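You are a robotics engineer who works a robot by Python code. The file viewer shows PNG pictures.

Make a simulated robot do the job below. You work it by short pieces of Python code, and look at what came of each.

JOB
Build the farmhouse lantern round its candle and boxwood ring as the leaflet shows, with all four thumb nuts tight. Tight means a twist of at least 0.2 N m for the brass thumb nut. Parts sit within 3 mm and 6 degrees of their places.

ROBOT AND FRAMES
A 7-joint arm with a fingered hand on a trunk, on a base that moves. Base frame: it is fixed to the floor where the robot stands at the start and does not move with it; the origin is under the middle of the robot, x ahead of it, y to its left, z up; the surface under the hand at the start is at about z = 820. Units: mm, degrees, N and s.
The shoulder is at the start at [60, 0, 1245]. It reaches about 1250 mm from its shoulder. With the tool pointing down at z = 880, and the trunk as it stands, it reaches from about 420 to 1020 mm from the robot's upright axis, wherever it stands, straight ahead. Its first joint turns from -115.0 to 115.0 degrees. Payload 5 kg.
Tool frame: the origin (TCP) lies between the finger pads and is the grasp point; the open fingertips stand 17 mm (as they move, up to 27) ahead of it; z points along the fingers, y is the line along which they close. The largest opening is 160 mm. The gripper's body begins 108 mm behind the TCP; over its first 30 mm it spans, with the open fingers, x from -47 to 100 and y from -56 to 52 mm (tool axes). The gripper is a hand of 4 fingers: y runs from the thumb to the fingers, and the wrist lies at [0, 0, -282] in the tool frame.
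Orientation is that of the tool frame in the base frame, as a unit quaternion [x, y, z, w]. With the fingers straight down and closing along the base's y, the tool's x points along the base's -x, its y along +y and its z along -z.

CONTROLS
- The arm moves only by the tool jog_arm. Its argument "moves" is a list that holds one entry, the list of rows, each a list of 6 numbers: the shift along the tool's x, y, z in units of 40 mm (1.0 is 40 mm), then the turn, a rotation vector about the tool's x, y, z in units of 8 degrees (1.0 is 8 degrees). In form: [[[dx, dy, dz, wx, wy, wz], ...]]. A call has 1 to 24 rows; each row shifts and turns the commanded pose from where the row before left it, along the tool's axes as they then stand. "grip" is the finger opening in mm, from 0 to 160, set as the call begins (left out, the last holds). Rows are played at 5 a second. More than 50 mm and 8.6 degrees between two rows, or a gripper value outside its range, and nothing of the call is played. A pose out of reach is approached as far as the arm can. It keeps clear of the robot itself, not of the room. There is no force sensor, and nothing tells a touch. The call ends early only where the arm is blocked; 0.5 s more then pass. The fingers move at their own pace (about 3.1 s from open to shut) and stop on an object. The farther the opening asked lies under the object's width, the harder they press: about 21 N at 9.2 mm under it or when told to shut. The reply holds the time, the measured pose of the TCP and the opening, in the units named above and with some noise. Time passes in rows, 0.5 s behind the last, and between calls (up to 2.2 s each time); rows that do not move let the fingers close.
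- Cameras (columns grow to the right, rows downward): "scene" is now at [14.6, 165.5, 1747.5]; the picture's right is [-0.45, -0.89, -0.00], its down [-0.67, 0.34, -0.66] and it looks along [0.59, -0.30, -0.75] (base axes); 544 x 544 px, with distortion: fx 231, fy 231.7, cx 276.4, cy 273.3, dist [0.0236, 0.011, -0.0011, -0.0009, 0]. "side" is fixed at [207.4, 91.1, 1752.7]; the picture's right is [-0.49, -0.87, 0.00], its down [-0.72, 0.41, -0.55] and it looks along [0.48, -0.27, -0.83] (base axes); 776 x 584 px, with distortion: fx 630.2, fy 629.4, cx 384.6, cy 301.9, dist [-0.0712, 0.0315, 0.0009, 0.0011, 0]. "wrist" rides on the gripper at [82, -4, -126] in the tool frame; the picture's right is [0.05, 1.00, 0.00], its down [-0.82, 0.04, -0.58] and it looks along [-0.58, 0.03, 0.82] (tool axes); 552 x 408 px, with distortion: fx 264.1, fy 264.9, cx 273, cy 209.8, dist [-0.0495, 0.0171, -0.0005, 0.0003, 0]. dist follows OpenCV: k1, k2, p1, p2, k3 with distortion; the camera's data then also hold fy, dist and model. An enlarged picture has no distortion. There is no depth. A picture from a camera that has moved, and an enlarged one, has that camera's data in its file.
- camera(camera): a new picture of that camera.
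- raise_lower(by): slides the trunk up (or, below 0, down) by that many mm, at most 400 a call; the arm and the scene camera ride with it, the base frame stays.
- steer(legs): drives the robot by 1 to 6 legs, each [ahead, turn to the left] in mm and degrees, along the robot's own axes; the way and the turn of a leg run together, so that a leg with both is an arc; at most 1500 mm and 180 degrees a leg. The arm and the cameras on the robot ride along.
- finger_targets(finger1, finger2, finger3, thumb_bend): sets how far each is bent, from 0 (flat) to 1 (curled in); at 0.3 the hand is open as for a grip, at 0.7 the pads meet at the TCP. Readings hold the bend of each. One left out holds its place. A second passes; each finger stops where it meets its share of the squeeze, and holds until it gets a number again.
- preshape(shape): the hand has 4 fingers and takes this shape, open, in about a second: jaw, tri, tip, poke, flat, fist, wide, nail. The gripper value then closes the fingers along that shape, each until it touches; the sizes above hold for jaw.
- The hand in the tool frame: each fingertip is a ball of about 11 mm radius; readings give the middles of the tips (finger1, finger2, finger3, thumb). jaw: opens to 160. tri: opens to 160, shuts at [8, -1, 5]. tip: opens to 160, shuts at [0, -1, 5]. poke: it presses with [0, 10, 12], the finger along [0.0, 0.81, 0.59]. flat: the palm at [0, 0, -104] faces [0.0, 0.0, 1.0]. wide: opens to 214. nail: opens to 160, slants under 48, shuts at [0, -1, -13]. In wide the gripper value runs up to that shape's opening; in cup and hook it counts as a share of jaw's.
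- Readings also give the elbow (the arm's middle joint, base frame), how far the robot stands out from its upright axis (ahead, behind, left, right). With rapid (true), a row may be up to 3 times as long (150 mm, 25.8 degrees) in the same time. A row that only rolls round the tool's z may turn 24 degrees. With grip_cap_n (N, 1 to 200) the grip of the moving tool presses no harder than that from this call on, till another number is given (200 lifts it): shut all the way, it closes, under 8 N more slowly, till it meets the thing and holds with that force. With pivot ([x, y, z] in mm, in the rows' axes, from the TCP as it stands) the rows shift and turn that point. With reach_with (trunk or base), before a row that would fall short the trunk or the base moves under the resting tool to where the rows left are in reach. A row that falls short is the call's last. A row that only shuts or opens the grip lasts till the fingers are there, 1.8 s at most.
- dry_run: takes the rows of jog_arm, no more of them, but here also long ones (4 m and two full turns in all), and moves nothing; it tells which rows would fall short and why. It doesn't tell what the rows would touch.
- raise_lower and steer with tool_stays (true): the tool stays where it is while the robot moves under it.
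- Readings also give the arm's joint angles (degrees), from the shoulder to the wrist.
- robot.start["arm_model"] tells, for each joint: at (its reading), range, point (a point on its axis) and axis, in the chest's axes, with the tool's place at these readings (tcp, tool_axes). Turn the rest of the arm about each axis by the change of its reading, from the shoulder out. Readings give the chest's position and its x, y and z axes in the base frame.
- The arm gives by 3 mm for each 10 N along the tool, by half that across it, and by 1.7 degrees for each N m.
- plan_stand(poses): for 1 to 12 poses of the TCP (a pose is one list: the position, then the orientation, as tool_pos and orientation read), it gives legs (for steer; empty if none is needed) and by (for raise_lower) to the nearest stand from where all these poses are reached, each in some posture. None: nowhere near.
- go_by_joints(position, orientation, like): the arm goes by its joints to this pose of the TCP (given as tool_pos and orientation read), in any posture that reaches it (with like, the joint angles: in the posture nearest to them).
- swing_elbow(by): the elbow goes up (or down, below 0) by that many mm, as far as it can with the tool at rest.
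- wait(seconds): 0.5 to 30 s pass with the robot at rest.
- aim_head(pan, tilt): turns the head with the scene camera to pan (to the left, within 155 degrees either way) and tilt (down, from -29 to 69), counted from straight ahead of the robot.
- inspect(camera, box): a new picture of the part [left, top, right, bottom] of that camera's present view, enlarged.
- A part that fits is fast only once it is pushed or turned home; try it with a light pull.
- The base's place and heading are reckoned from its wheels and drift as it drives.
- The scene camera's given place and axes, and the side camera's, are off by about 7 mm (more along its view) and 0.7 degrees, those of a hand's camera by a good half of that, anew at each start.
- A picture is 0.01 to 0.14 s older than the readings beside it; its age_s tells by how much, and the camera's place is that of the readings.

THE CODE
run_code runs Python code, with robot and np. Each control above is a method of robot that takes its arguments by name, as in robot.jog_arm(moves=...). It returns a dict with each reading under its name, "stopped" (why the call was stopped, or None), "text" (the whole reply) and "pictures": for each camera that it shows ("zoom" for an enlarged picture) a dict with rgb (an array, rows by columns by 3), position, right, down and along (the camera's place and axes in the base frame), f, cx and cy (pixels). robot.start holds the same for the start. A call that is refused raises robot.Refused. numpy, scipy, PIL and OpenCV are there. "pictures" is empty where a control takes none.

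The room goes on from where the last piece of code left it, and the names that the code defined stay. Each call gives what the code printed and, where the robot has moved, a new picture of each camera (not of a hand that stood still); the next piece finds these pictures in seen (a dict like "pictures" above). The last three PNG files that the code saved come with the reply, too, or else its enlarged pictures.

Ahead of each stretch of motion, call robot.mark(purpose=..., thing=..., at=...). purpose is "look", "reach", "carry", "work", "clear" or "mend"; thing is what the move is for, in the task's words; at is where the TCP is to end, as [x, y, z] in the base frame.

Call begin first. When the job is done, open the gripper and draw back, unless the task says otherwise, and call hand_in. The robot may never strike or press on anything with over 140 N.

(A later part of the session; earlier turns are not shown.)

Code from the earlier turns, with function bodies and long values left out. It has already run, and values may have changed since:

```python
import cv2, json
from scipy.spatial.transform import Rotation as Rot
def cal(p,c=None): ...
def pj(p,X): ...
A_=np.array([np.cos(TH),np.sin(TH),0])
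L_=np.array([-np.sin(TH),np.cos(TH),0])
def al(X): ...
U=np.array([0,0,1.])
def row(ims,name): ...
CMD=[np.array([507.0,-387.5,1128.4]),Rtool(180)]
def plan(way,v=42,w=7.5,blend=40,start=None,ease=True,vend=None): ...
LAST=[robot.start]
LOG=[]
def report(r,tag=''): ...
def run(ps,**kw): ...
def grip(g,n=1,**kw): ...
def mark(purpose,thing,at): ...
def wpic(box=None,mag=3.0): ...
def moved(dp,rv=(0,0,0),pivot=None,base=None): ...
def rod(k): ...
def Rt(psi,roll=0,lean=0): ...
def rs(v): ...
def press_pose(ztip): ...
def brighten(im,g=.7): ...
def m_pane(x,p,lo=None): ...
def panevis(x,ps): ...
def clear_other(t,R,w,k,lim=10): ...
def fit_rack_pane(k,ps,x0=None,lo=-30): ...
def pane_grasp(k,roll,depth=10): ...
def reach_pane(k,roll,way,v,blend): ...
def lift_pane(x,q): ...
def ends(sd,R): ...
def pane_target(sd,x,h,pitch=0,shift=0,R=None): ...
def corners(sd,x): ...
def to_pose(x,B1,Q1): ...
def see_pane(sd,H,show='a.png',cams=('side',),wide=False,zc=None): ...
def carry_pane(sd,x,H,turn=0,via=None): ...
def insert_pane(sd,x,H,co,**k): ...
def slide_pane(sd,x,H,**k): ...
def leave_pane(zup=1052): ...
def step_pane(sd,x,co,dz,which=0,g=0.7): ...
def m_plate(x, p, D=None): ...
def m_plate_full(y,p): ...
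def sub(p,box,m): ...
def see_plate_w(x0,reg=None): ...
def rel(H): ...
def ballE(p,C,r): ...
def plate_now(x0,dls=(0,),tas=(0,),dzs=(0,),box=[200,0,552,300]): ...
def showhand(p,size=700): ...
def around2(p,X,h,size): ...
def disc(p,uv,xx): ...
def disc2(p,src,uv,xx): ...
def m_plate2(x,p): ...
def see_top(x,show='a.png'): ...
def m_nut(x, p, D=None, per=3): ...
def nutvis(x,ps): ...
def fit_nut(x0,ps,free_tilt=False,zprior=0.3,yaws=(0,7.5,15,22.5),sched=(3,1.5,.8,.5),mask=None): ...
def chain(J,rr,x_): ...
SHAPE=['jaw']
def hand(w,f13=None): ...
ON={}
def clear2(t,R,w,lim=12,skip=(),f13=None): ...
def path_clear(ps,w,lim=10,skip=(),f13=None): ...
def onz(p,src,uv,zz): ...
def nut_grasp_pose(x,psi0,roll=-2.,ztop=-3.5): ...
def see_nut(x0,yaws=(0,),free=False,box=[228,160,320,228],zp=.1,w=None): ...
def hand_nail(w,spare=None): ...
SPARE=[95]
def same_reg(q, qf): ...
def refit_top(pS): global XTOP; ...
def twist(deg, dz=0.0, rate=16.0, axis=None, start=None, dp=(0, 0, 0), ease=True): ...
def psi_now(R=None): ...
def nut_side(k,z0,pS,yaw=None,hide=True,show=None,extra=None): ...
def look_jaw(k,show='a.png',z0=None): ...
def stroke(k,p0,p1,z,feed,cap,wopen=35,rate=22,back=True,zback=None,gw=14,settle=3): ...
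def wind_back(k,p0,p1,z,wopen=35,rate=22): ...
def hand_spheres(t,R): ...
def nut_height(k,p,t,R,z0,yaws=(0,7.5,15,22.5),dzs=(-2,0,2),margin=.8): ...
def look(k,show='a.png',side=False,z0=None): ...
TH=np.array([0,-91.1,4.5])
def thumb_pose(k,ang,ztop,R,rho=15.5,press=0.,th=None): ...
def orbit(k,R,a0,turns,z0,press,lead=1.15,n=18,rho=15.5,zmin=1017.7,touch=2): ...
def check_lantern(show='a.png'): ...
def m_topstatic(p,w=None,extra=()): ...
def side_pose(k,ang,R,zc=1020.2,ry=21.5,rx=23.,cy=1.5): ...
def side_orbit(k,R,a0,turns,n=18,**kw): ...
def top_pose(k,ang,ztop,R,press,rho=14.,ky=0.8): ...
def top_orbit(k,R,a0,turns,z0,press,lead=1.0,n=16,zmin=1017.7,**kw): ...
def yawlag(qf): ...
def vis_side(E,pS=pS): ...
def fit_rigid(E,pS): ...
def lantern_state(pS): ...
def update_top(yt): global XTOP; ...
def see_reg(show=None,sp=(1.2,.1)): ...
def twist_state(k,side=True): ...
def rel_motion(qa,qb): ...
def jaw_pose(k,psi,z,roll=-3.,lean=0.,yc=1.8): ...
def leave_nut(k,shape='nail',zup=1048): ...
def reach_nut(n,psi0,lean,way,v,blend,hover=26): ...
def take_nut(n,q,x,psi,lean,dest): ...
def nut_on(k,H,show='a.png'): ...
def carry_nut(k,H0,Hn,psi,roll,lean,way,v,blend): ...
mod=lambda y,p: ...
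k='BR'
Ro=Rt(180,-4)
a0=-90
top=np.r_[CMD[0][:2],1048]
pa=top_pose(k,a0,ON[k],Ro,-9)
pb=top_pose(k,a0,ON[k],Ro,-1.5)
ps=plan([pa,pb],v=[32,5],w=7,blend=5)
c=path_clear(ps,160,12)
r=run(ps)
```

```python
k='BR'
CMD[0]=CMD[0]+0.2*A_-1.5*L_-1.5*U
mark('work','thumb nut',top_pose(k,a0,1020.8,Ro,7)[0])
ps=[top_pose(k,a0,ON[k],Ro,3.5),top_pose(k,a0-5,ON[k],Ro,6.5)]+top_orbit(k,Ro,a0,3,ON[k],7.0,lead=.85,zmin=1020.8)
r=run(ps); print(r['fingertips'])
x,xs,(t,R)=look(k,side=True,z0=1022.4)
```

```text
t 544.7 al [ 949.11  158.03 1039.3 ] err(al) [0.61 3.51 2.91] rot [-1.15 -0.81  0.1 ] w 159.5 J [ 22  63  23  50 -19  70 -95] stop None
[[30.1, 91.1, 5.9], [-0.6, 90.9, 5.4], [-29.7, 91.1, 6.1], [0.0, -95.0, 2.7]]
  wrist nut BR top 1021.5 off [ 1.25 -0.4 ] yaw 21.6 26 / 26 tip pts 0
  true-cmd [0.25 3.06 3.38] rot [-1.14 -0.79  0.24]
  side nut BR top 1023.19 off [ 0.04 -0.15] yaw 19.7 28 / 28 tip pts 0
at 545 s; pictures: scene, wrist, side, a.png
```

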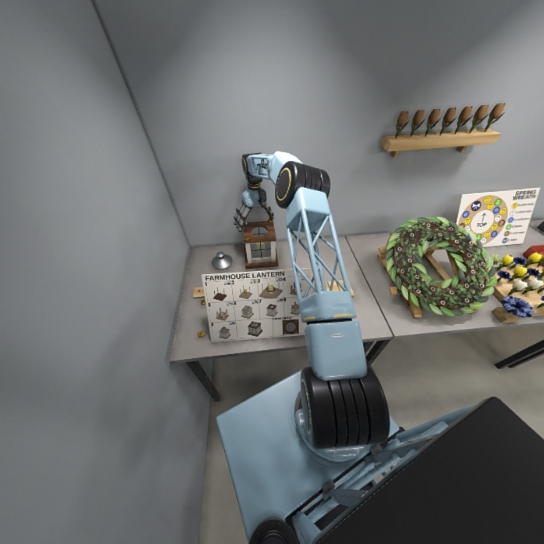

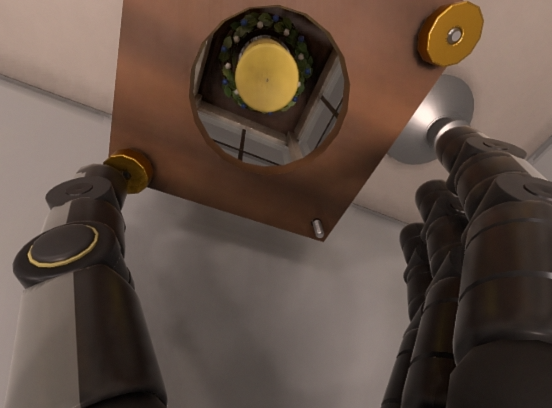

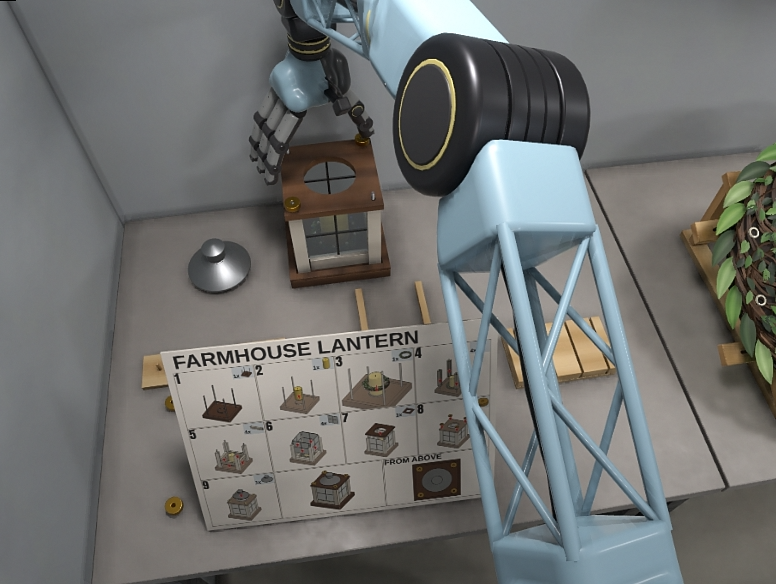

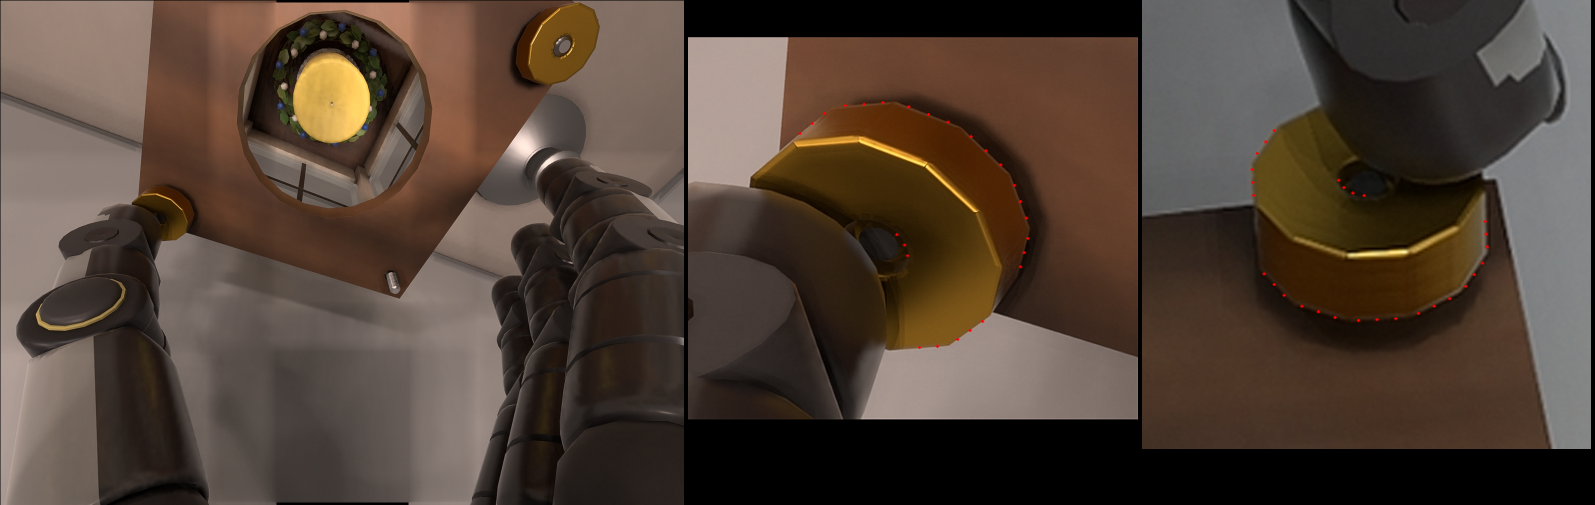

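```python
tp=np.array(LAST[0]['fingertips'][3])+[0,1.9,0]
print('thumb true - rod',al(t+R@tp-np.r_[rod(k)[:2],1023.0]),' cmd',al(CMD[0]+CMD[1]@TH-np.r_[rod(k)[:2],1023.0]))
print('ey',al(Ro[:,1]))
for c,cr,p,pr,j in LOG[-6:]: print(al(p-c), al(np.degrees(Rot.from_matrix(pr@cr.T).as_rotvec())), al(c+cr@TH-rod(k)))
```

```text
thumb true - rod [ 4.5  -6.78  9.77]  cmd [ 3.01 -7.84  2.55]
ey [-0.36  0.93  0.07]
[-1.5  -1.38 -0.53] [-0.14 -0.16 -0.02] [-12.89 -89.15  -9.22]
[-2.42 -1.52 -2.83] [-0.15 -0.05 -0.13] [-12.89 -89.15  -9.22]
[ 0.13 -2.58 -1.56] [-0.08 -0.32 -0.12] [ -1.66 -89.86  13.96]
[ 0.46 -2.88 -0.06] [-0.19 -0.34 -0.13] [ -1.66 -89.86  13.96]
[ 1.03 -2.32 -2.84] [-0.23 -0.32 -0.35] [  5.02 -13.07  14.71]
[0.61 3.51 2.91] [-1.15 -0.81  0.1 ] [ 3.01 -7.84  3.66]
at 545 s; pictures: none, as the robot has not moved
```

```python
k='BR'; ON[k]=1023.0
N=48; ps=[top_pose(k,a0-360*3*i/N,max(1020.8,ON[k]-.75*3*i/N),Ro,7.0,rho=13.5,ky=max(.15,.8-.65*i/5)) for i in range(1,N+1)]
r=run(ps); print(r['fingertips'])
x,xs,(t,R)=look(k,side=True,z0=1021.0)
tp=np.array(LAST[0]['fingertips'][3])+[0,1.9,0]
print('thumb true - rod',al(t+R@tp-np.r_[rod(k)[:2],1020.8]),' cmd',al(CMD[0]+CMD[1]@TH-np.r_[rod(k)[:2],1020.8]))
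```

```text
t 555.3 al [ 949.53  153.58 1038.9 ] err(al) [-0.42  2.85  3.91] rot [-0.94 -0.73  0.1 ] w 159.8 J [ 22  63  23  50 -18  70 -95] stop None
[[30.1, 91.1, 5.9], [-0.6, 90.9, 5.4], [-29.7, 91.1, 6.1], [0.0, -95.5, 2.5]]
  wrist nut BR top 1021.01 off [ 0.12 -0.01] yaw 8.1 43 / 43 tip pts 10
  true-cmd [-1.2   2.73  3.5 ] rot [-0.97 -0.74  0.16]
  side nut BR top 1021.23 off [-0.14 -0.14] yaw 2.7 42 / 43 tip pts 10
thumb true - rod [  4.55 -11.4   10.58]  cmd [  4.46 -11.62   3.35]
at 555 s; pictures: scene, wrist, side, a.png
```

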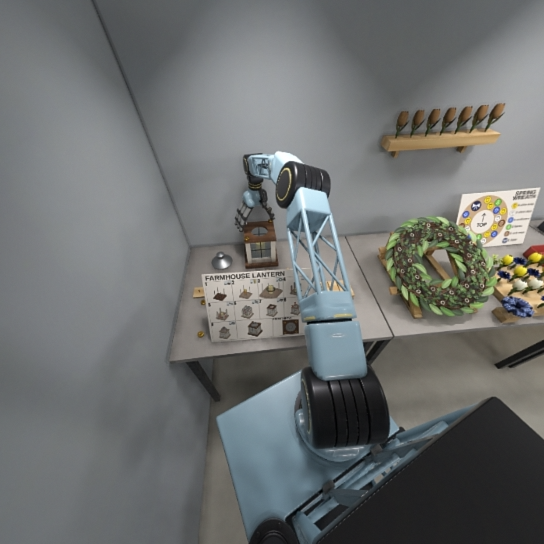

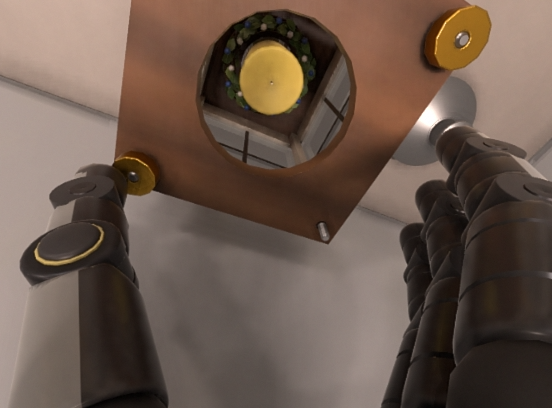

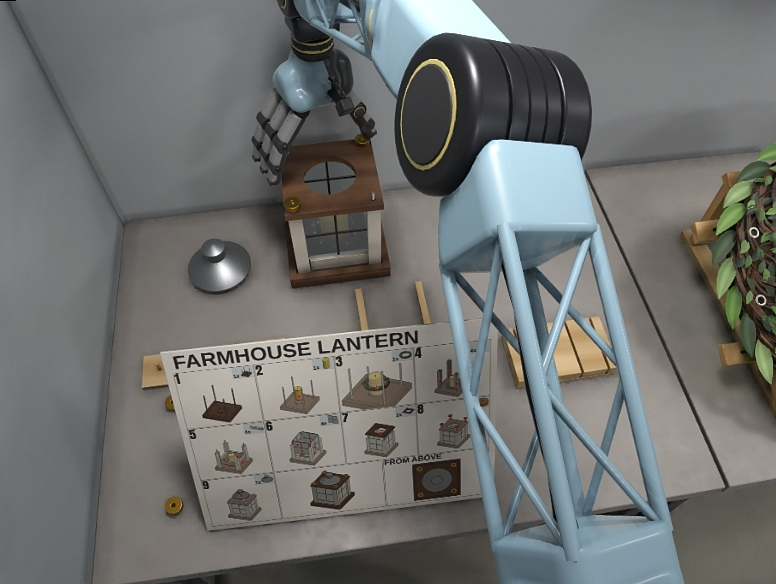

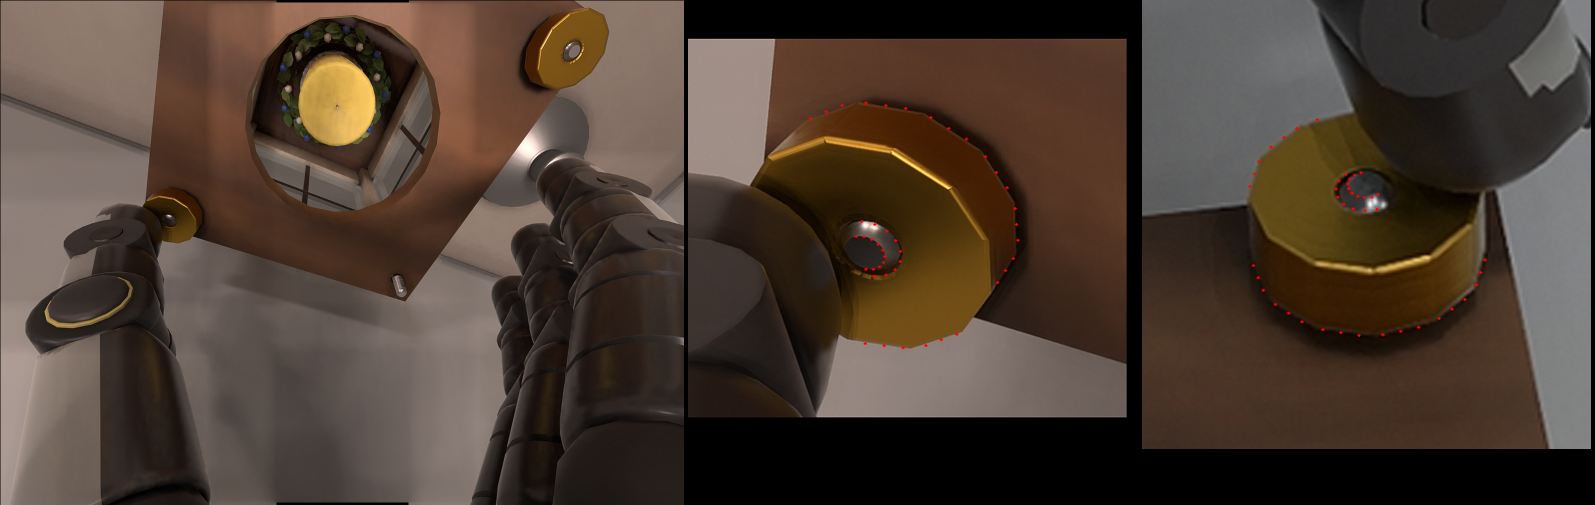

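```python
k='BR'; ON[k]=1020.8
ps=top_orbit(k,Ro,a0,1,1020.8,7.0,zmin=1020.8,rho=13.5,ky=.15)
r=run(ps); print(r['fingertips'])
x,xs,(t,R)=look(k,side=True,z0=1020.8)
tp=np.array(LAST[0]['fingertips'][3])+[0,1.9,0]
print('thumb true - rod',al(t+R@tp-np.r_[rod(k)[:2],1020.8]),' cmd',al(CMD[0]+CMD[1]@TH-np.r_[rod(k)[:2],1020.8]))
```

```text
t 559.0 al [ 949.99  149.58 1035.1 ] err(al) [ 0.04 -1.15  0.11] rot [-0.77 -0.53 -0.24] w 159.8 J [ 23  63  24  50 -20  70 -95] stop None
[[30.1, 91.1, 5.9], [-0.6, 90.9, 5.4], [-29.7, 91.1, 6.1], [0.6, -97.8, 2.4]]
  wrist nut BR top 1020.9 off [ 0.17 -0.05] yaw 23.9 57 / 57 tip pts 16
  true-cmd [ 0.06 -1.01  0.76] rot [-0.87 -0.56 -0.04]
  side nut BR top 1020.97 off [-0.13 -0.15] yaw 26.3 56 / 59 tip pts 16
thumb true - rod [  5.75 -17.6    7.56]  cmd [  4.46 -11.62   3.35]
at 559 s; pictures: scene, wrist, side, a.png
```

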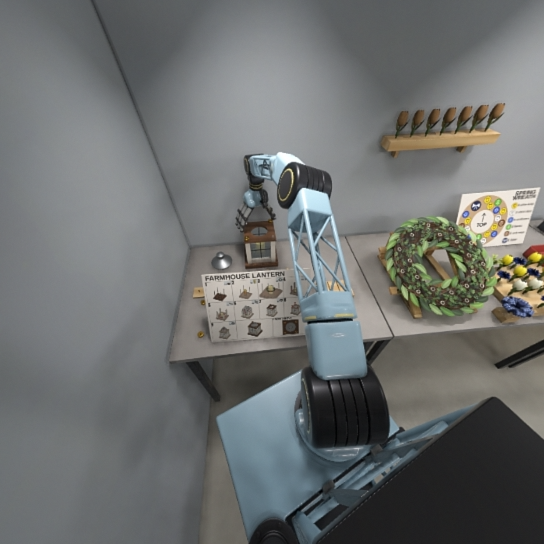

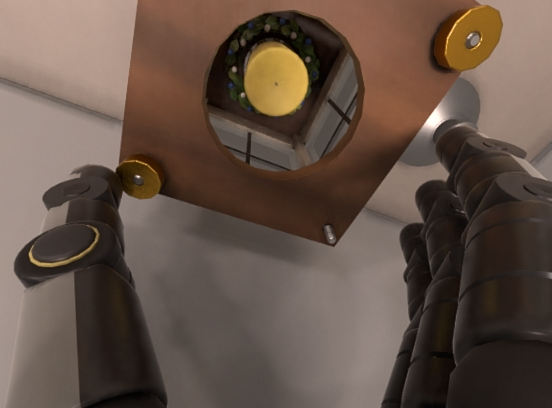

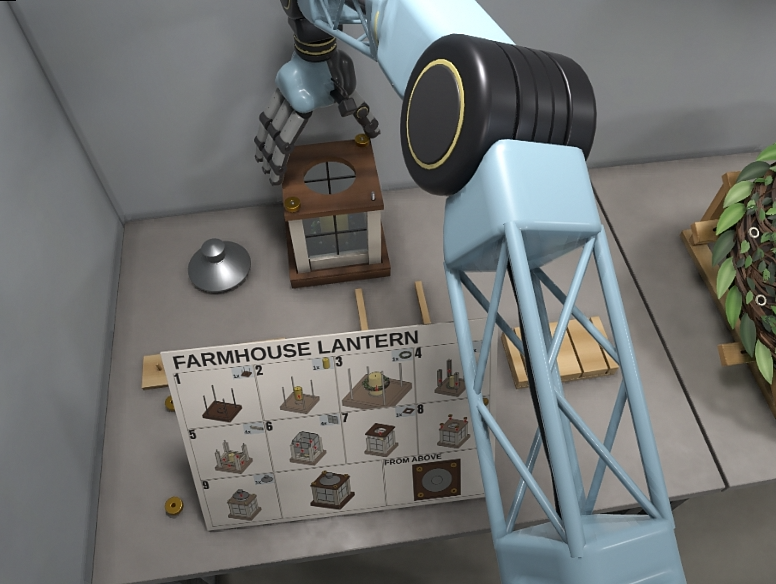

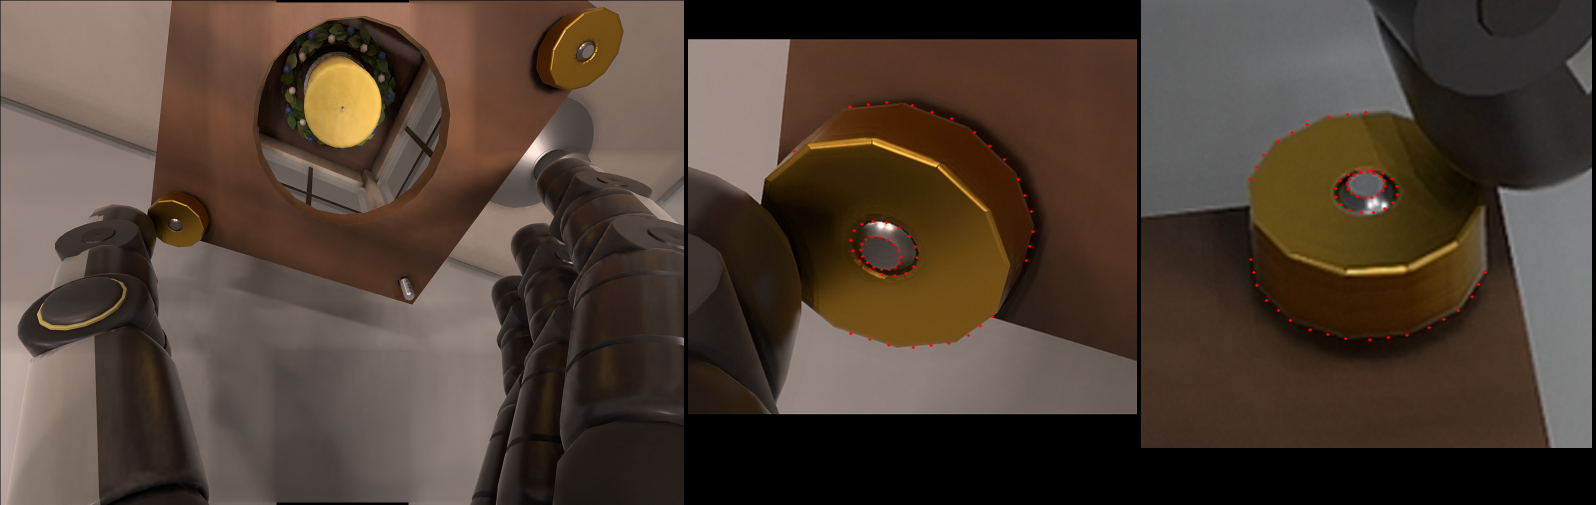

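```python
k='BR'; ON[k]=1020.85
for lean in (3,4):
  for psi in (192,189,185,170,159,150,140,134,128):
    p=jaw_pose(k,psi,1028.2,-3,lean,2.0); print(lean,psi,clear2(*p,35,14,skip=('rodBR',)),clear2(*p,23,14,skip=('rodBR','nutBR')))
```

```text
3 192 {'backwall': 3.8, 'lantern': 3.0, 'nutBR': 2.8} {'backwall': 3.8, 'lantern': 3.0}
3 189 {'backwall': 5.3, 'lantern': 3.0, 'nutBR': 2.8} {'backwall': 5.3, 'lantern': 3.0}
3 185 {'backwall': 7.4, 'lantern': 3.0, 'nutBR': 2.8} {'backwall': 7.4, 'lantern': 3.0}
3 170 {'backwall': 9.6, 'lantern': 3.0, 'nutBR': 2.8} {'backwall': 9.6, 'lantern': 3.0}
3 159 {'backwall': 12.2, 'lantern': 3.0, 'nutBR': 2.8} {'backwall': 12.2, 'lantern': 3.0}
3 150 {'backwall': 13.1, 'lantern': 3.0, 'nutBR': 2.8} {'backwall': 13.1, 'lantern': 3.0}
3 140 {'backwall': 11.0, 'lantern': 3.0, 'nutBR': 2.8} {'backwall': 12.0, 'lantern': 3.0}
3 134 {'backwall': 6.4, 'lantern': 3.0, 'nutBR': 2.8} {'backwall': 7.7, 'lantern': 3.0}
3 128 {'backwall': 2.2, 'lantern': 3.0, 'nutBR': 2.8} {'backwall': 3.9, 'lantern': 3.0}
4 192 {'backwall': 5.7, 'lantern': 2.4, 'nutBR': 2.8} {'backwall': 5.7, 'lantern': 2.4}
4 189 {'backwall': 7.2, 'lantern': 2.4, 'nutBR': 2.8} {'backwall': 7.2, 'lantern': 2.4}
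4 185 {'backwall': 9.4, 'lantern': 2.4, 'nutBR': 2.8} {'backwall': 9.4, 'lantern': 2.4}
4 170 {'backwall': 12.2, 'lantern': 2.4, 'nutBR': 2.8} {'backwall': 12.2, 'lantern': 2.4}
4 159 {'lantern': 2.4, 'nutBR': 2.8} {'lantern': 2.4}
4 150 {'lantern': 2.4, 'nutBR': 2.8} {'lantern': 2.4}
4 140 {'backwall': 12.0, 'lantern': 2.4, 'nutBR': 2.8} {'backwall': 13.0, 'lantern': 2.4}
4 134 {'backwall': 7.3, 'lantern': 2.4, 'nutBR': 2.8} {'backwall': 8.6, 'lantern': 2.4}
4 128 {'backwall': 3.1, 'lantern': 2.4, 'nutBR': 2.8} {'backwall': 4.7, 'lantern': 2.4}
at 559 s; pictures: none, as the robot has not moved
```

```python
k='BR'
pj_=jaw_pose(k,188.5,1028.2,-3,3.5,2.0)
mark('reach','thumb nut',pj_[0])
p0=top_pose(k,a0,1020.8,Ro,-3,rho=15.5,ky=0); p1=(np.r_[p0[0][:2],1056],Ro)
ph=(np.r_[pj_[0][:2],1054],pj_[1]); pe=(pj_[0]+13*U,pj_[1])
ps=plan([p0,p1,ph,pe],v=[8,9,12,6],w=4,blend=4); print(len(ps))
wf=lambda i:max(35,160-10.3*max(0,i-1)); print(path_clear(ps[2:],lambda i:wf(i+2),12))
run(ps[:2]+[]) if False else None
r=run(ps,grip=35,grip_cap_n=200); print(r['fingertips'])
x,xs,(t,R)=look(k,side=False)
```

```text
13
{'rodBR': 12.0, 'nutBR': 11.5, 'backwall': 6.5}
 t 562.2 al [ 978.76   75.47 1042.4 ] err(al) [-0.03 -0.22  1.32] rot [-0.47 -0.14 -0.46] w 67.3 J [  28   65   26   46  -20   70 -109] stop None
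[[29.8, 27.9, 7.0], [0.5, 28.3, 6.2], [-29.6, 28.1, 6.0], [-0.2, -68.9, 4.2]]
Traceback (most recent call last):
  File "code191", line 30, in look
    qf=see_reg(); t,R=toolof(qf); z0=ON[k] if z0 is None else z0
  File "code201", line 6, in see_reg
    qf=cal(wpic([0,0,552,408],2.5)); E=m_topstatic(qf); qf=register(qf,E,sched=(3,1.5,.8,.5),sp=sp,verbose=False); qf['E']=E; return qf
                                                           ~~~~~~~~^^^^^^^^^^^^^^^^^^^^^^^^^^^^^^^^^^^^^^^^^^^^^^
  File "code31", line 23, in register
    t,n,ok,mm=find_edges(adj(q,c),E,w)
              ~~~~~~~~~~^^^^^^^^^^^^^^
  File "code12", line 20, in find_edges
    u,n=pe(p,E); H,W=p['rgb'].shape[:2]
        ~~^^^^^
TypeError: 'tuple' object is not callable
at 563 s; pictures: scene, wrist, side, 2219_zoom.png, 2220_zoom.png, 2221_zoom.png
```

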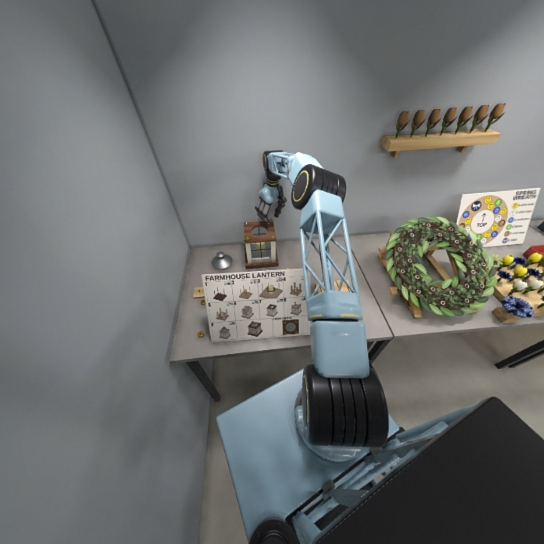

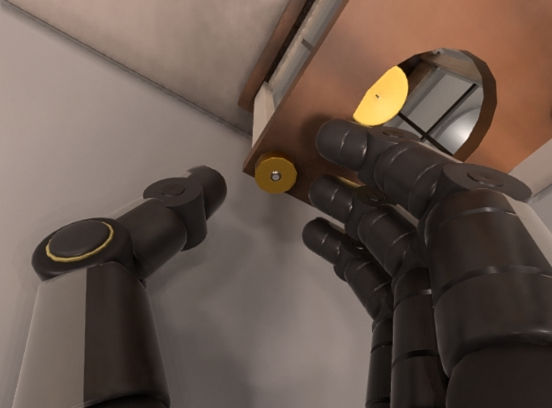

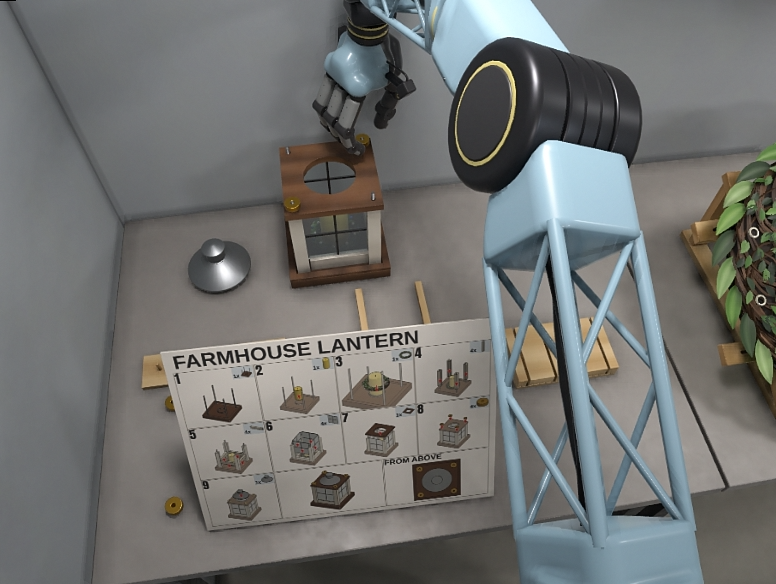

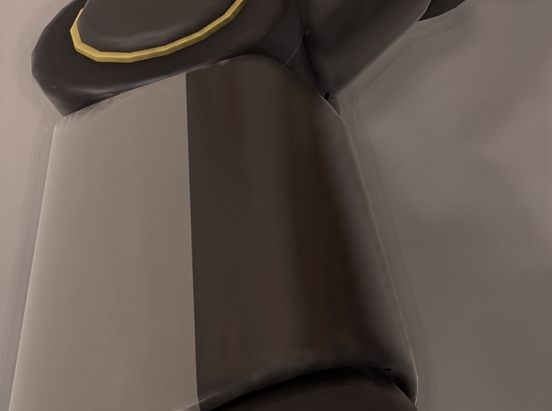

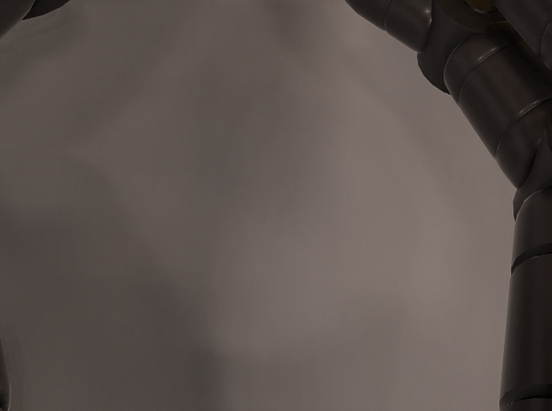

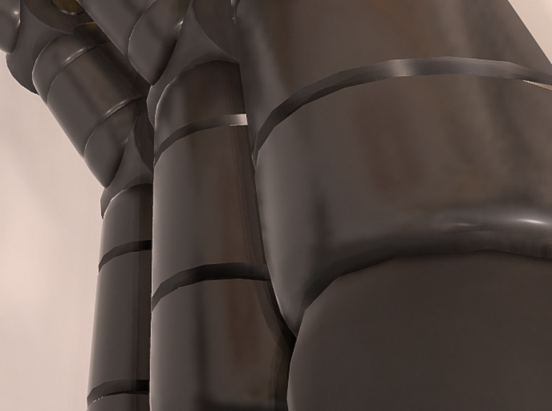

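```python
def pe(p,E):
    u=pj(p,E[:,:3]); t=pj(p,E[:,:3]+0.05*E[:,3:])-u; t/=np.linalg.norm(t,axis=1,keepdims=True)+1e-12
    return u,np.c_[-t[:,1],t[:,0]]
FUNCS={n:f for n,f in globals().items() if callable(f) and hasattr(f,'__code__')}
def restore():
    for n,f in FUNCS.items():
        if not callable(globals().get(n)): globals()[n]=f; print('restored',n)
r=robot.camera(camera='wrist'); print({k_:v for k_,v in r.items() if k_ not in('pictures','text')})
x,xs,(t,R)=look('BR',side=True)
```

```text
{'stopped': None, 'taken': ''}
  wrist nut BR top 1020.87 off [-0.12 -0.15] yaw 19.1 68 / 68 tip pts 16
  true-cmd [-0.49  0.3   0.11] rot [-0.24 -0.16 -0.32]
  side nut BR top 1020.77 off [-0.13 -0.17] yaw 22.4 51 / 55 tip pts 16
at 563 s; pictures: a.png
```

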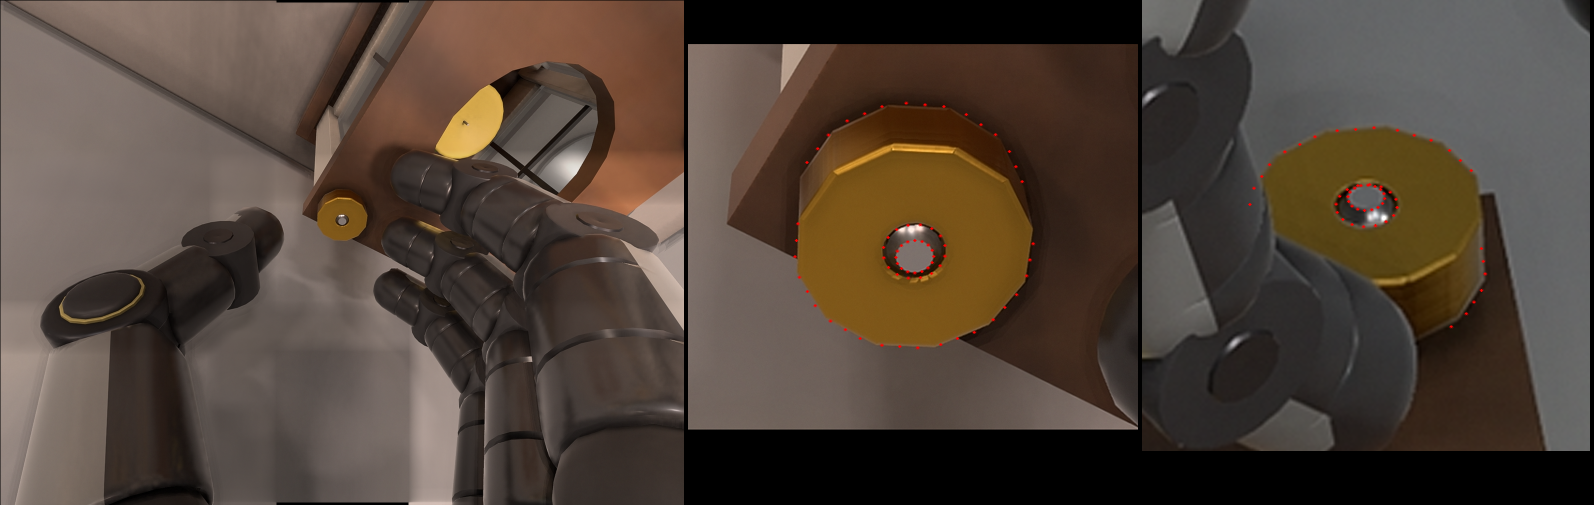

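```python
k='BR'; print('before: clock',LAST[0]['clock'],'cmd',al(CMD[0]),'psi',psi_now())
CMD[0]=CMD[0]-0.35*A_+0.35*L_+0.3*U
pg=jaw_pose(k,185,1028.2,-3,3.5,2.0)
ps=plan([pg],v=4,w=2); print(len(ps),path_clear(ps,35,12))
r=run(ps); print(r['fingertips'])
x,xs,(t,R)=look(k,side=False)
tips=np.array(r['fingertips'])+[0,1.9,0]; print('tips rel nut top',[al(t+R@tp-np.r_[rod(k)[:2],ON[k]]) for tp in tips]); print('nut in tool',R.T@(np.r_[rod(k)[:2],ON[k]-4]-t))
```

```text
before: clock 562.2 cmd [ 978.79   75.69 1041.08] psi -171.50000000000003
6 {'backwall': 6.9, 'nutBR': 2.8, 'lantern': 2.7}
 t 564.9 al [ 978.5    76.44 1028.  ] err(al) [-0.17  0.8  -0.08] rot [-0.38 -0.13  0.18] w 35.0 J [  28   65   25   47  -20   69 -106] stop None
[[30.5, 27.7, 6.0], [0.5, 28.3, 6.2], [-29.6, 28.1, 6.0], [-0.1, -29.5, 4.3]]
  wrist nut BR top 1020.88 off [-0.05 -0.08] yaw 24.4 67 / 68 tip pts 16
  true-cmd [-0.26  0.71  0.31] rot [-0.24 -0.12  0.13]
tips rel nut top [array([-39.77,  12.05,   1.1 ]), array([-13.15,  25.8 ,   2.76]), array([13.9 , 38.84,  4.78]), array([ 12.92, -25.82,   1.94])]
nut in tool [ 0.48  0.96 11.59]
at 565 s; pictures: scene, wrist, side, a.png
```

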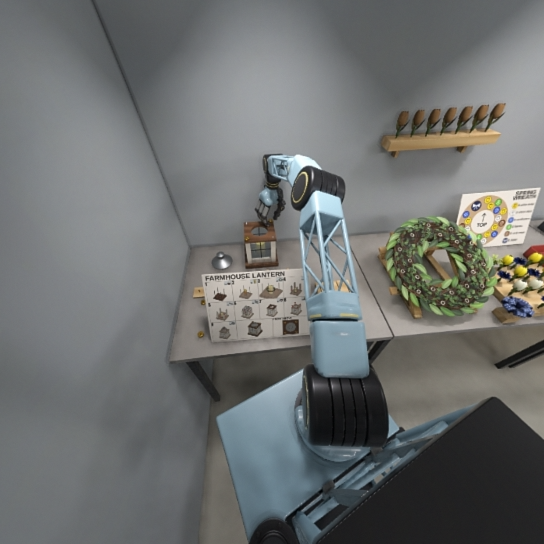

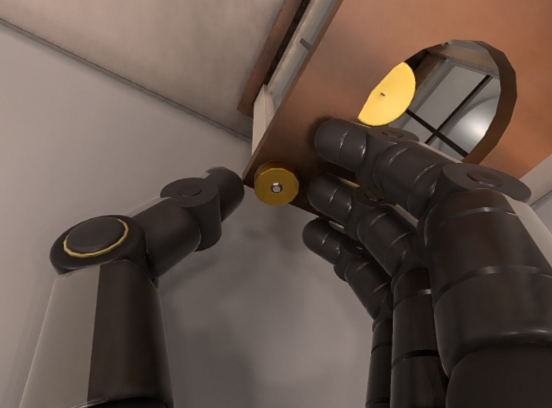

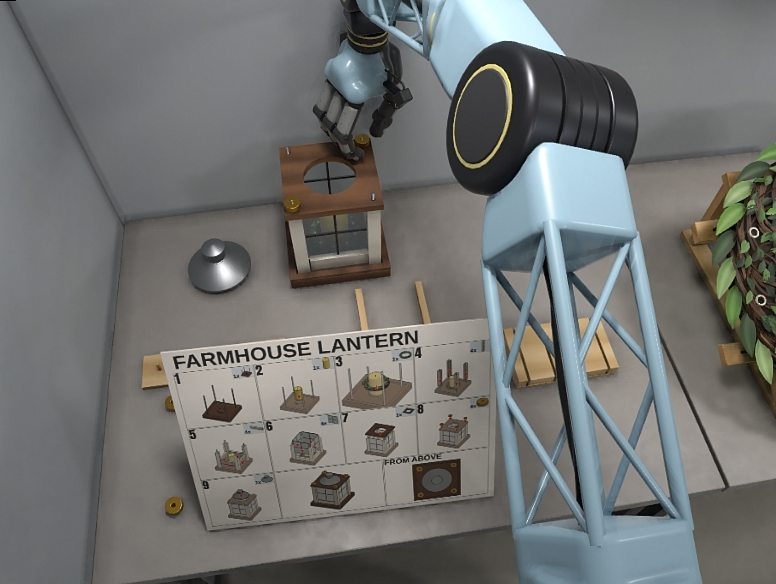

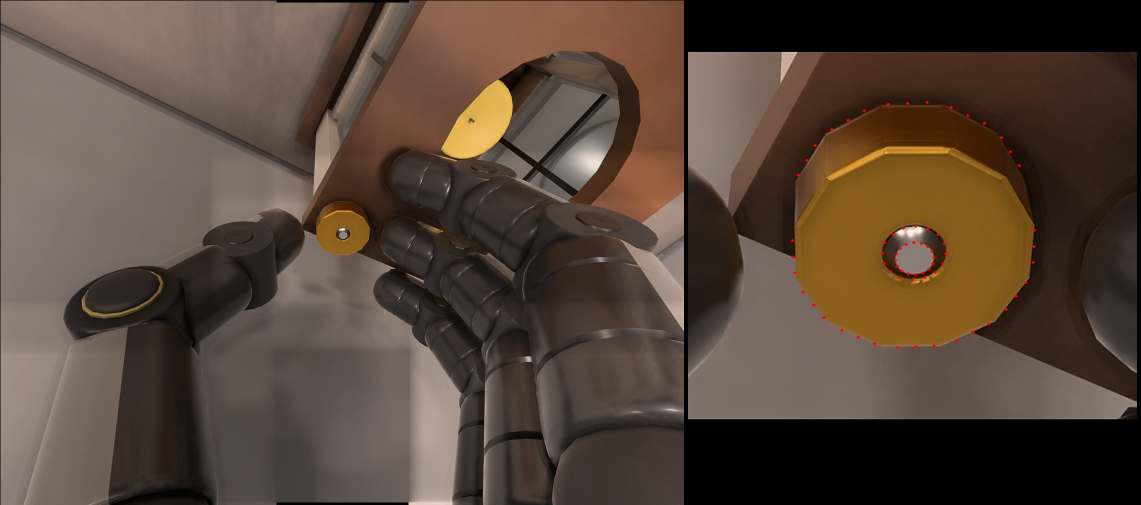

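```python
k='BR'
mark('work','thumb nut',CMD[0]-1.1*U)
p_=moved(-1.1*U-0.3*L_)
r=run([p_]*4,grip=10,grip_cap_n=200); print(r['fingertips'])
s0=twist_state(k)
ps=twist(30,0,rate=7,axis=rod(k)); r=run(ps)
s1=twist_state(k)
row([cv2.resize(s0[2]['rgb'],None,fx=.55,fy=.55),cv2.resize(s1[2]['rgb'],None,fx=.55,fy=.55)],'a.png')
```

```text
t 566.2 al [ 979.01   72.89 1027.3 ] err(al) [ 0.34 -2.46  0.32] rot [-0.38 -0.13  0.18] w 16.4 J [  28   66   25   47  -20   69 -106] stop None
[[30.0, 9.9, 2.7], [-0.2, 22.6, 6.7], [-30.1, 11.0, 2.6], [0.2, -17.3, 2.0]]
  psi -175.0 nut yaw 24.2 top 1020.91 flat offset 4.0 | yaw lag cam 0.14 read 0.18 inl 44 / 115 tips [-0.2, 22.6, 6.7] [0.2, -17.3, 2.0]
 t 567.9 al [ 976.9   73.9 1028.2] err(al) [-0.43 -1.41  1.22] rot [-0.04 -0.41 -0.2 ] w 15.4 J [ 26  63  18  51 -16  64 -76] stop None
  psi 155.0 nut yaw 23.2 top 1020.83 flat offset 2.3 | yaw lag cam 0.89 read -0.2 inl 46 / 133 tips [0.2, 22.7, 6.8] [-0.1, -18.7, 2.7]
at 568 s; pictures: scene, wrist, side, a.png
```

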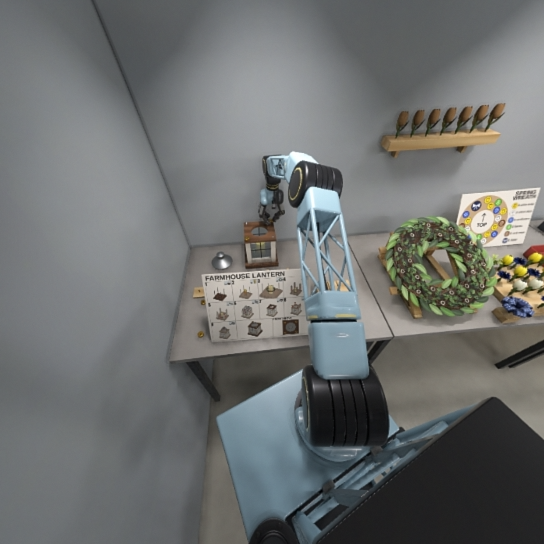

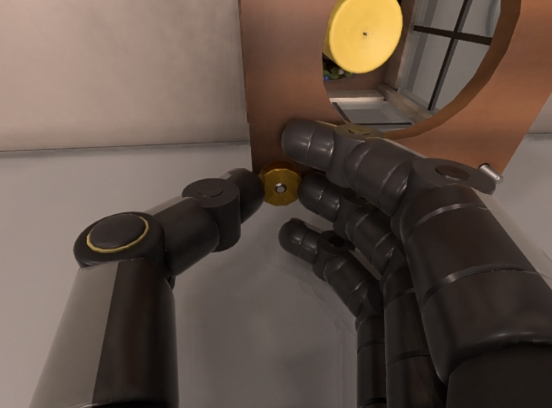

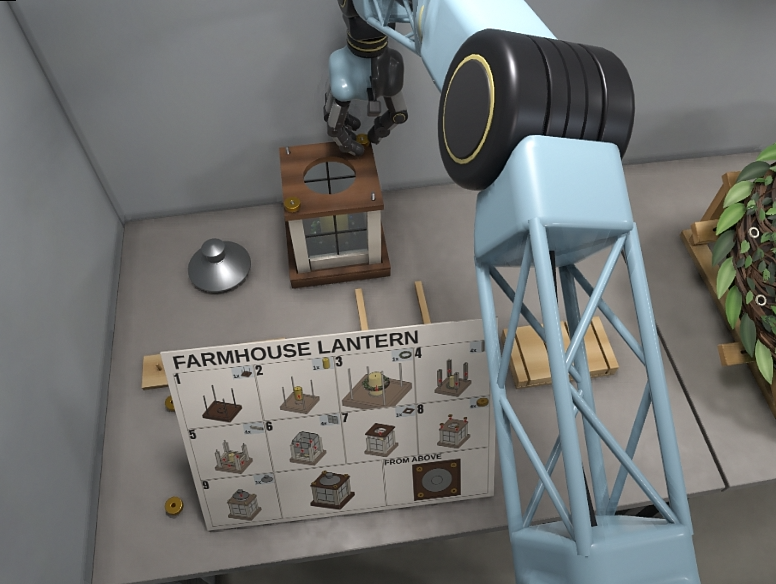

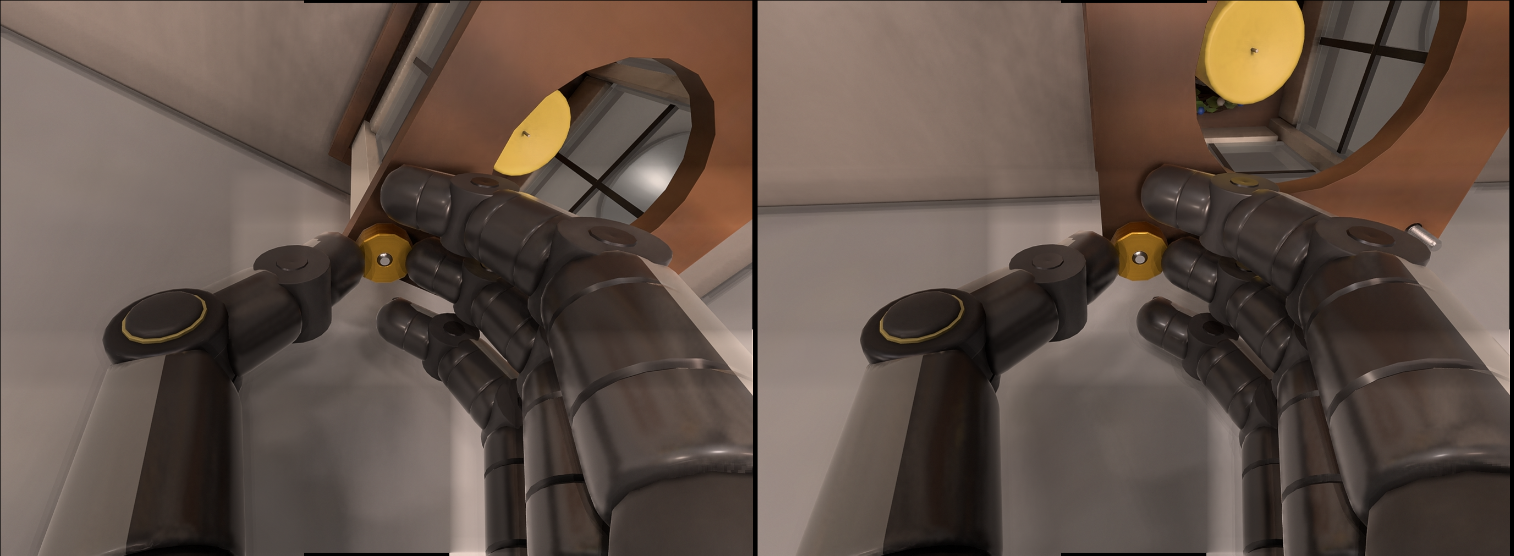

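```python
k='BR'
ps=twist(20,-0.1,rate=7,axis=rod(k)); print(path_clear(ps,20,12,skip=('rodBR','nutBR'),f13=10)); r=run(ps)
s2=twist_state(k)
q=cal(wpic([230,153,322,221],6))
row([cv2.resize(s2[2]['rgb'],None,fx=.55,fy=.55),q['rgb']],'a.png')
```

```text
{'lantern': 2.1}
 t 569.1 al [ 976.56   74.52 1028.7 ] err(al) [ 0.04 -1.15  1.82] rot [-0.3  -0.31  0.18] w 15.5 J [ 24  62  14  52 -13  63 -57] stop None
  psi 135.0 nut yaw 5.9 top 1020.82 flat offset 5.2 | yaw lag cam 0.74 read 0.18 inl 57 / 141 tips [0.2, 22.7, 6.8] [-0.1, -18.7, 2.7]
at 569 s; pictures: scene, wrist, side, a.png
```

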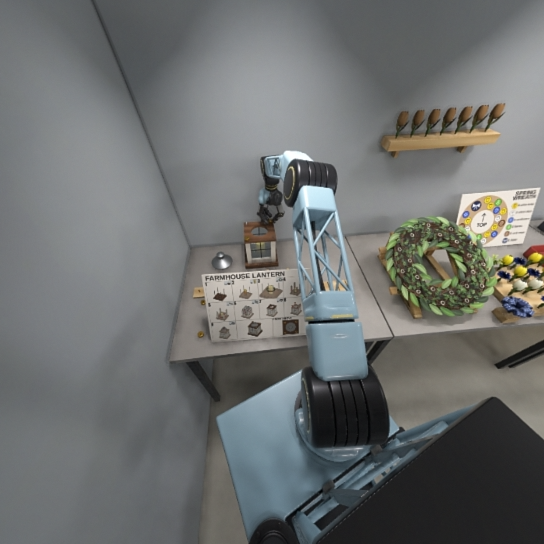

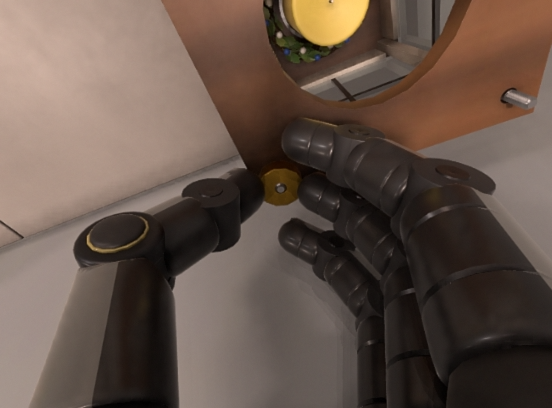

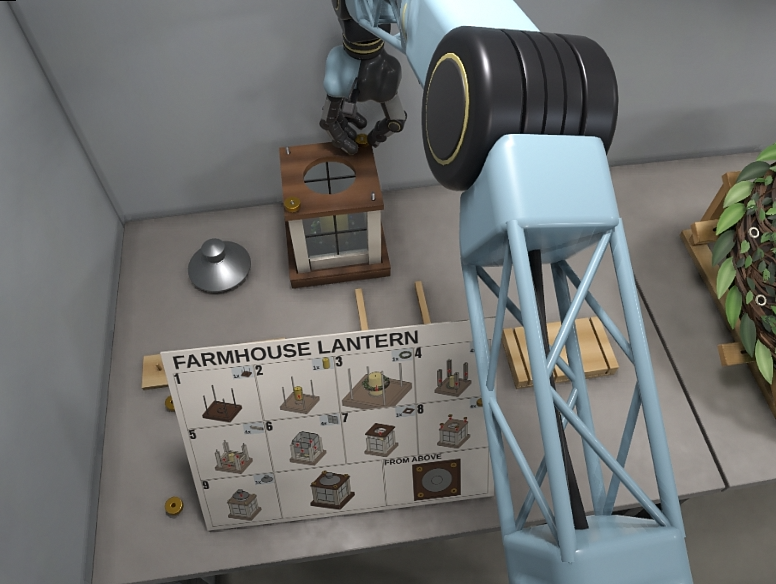

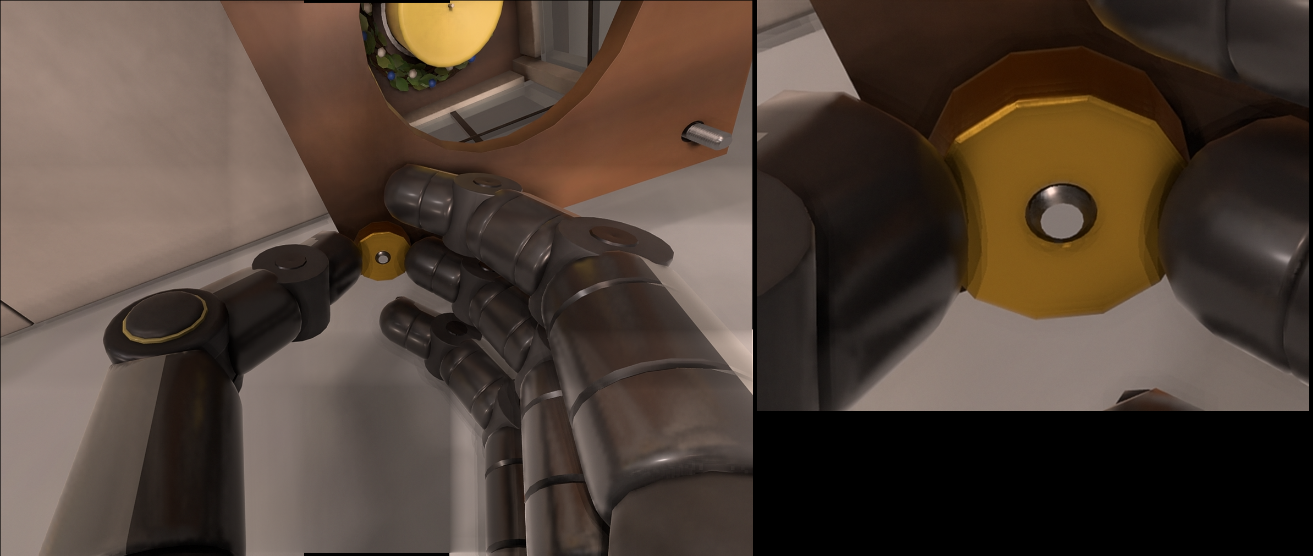

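```python
k='BR'
grip(34,2)
s3=twist_state(k); tq=rel_motion(s2[2],s3[2])/1.7; print('torque',tq)
row([cv2.resize(s3[2]['rgb'],None,fx=.55,fy=.55),cal(wpic([230,153,322,221],6))['rgb']],'a.png')
```

```text
t 570.7 al [ 976.44   76.51 1026.1 ] err(al) [-0.08  0.84 -0.78] rot [-0.3  -0.31  0.08] w 35.1 J [ 24  62  14  52 -13  63 -57] stop None
   tips [[30.3, 27.0, 6.0], [0.3, 27.5, 5.8], [-30.8, 27.1, 6.0], [0.5, -29.9, 4.2]] bend [0.62, 0.61, 0.62, 0.61]
  psi 135.0 nut yaw 8.5 top 1020.8 flat offset 8.4 | yaw lag cam 0.0 read 0.08 inl 56 / 142 tips [0.3, 27.5, 5.8] [0.5, -29.9, 4.2]
  moved [-0.55  2.08 -2.19] turned [ 0.06  0.03 -0.63] n 60 med 0.028
torque -0.36906724068249536
at 572 s; pictures: scene, wrist, side, a.png
```

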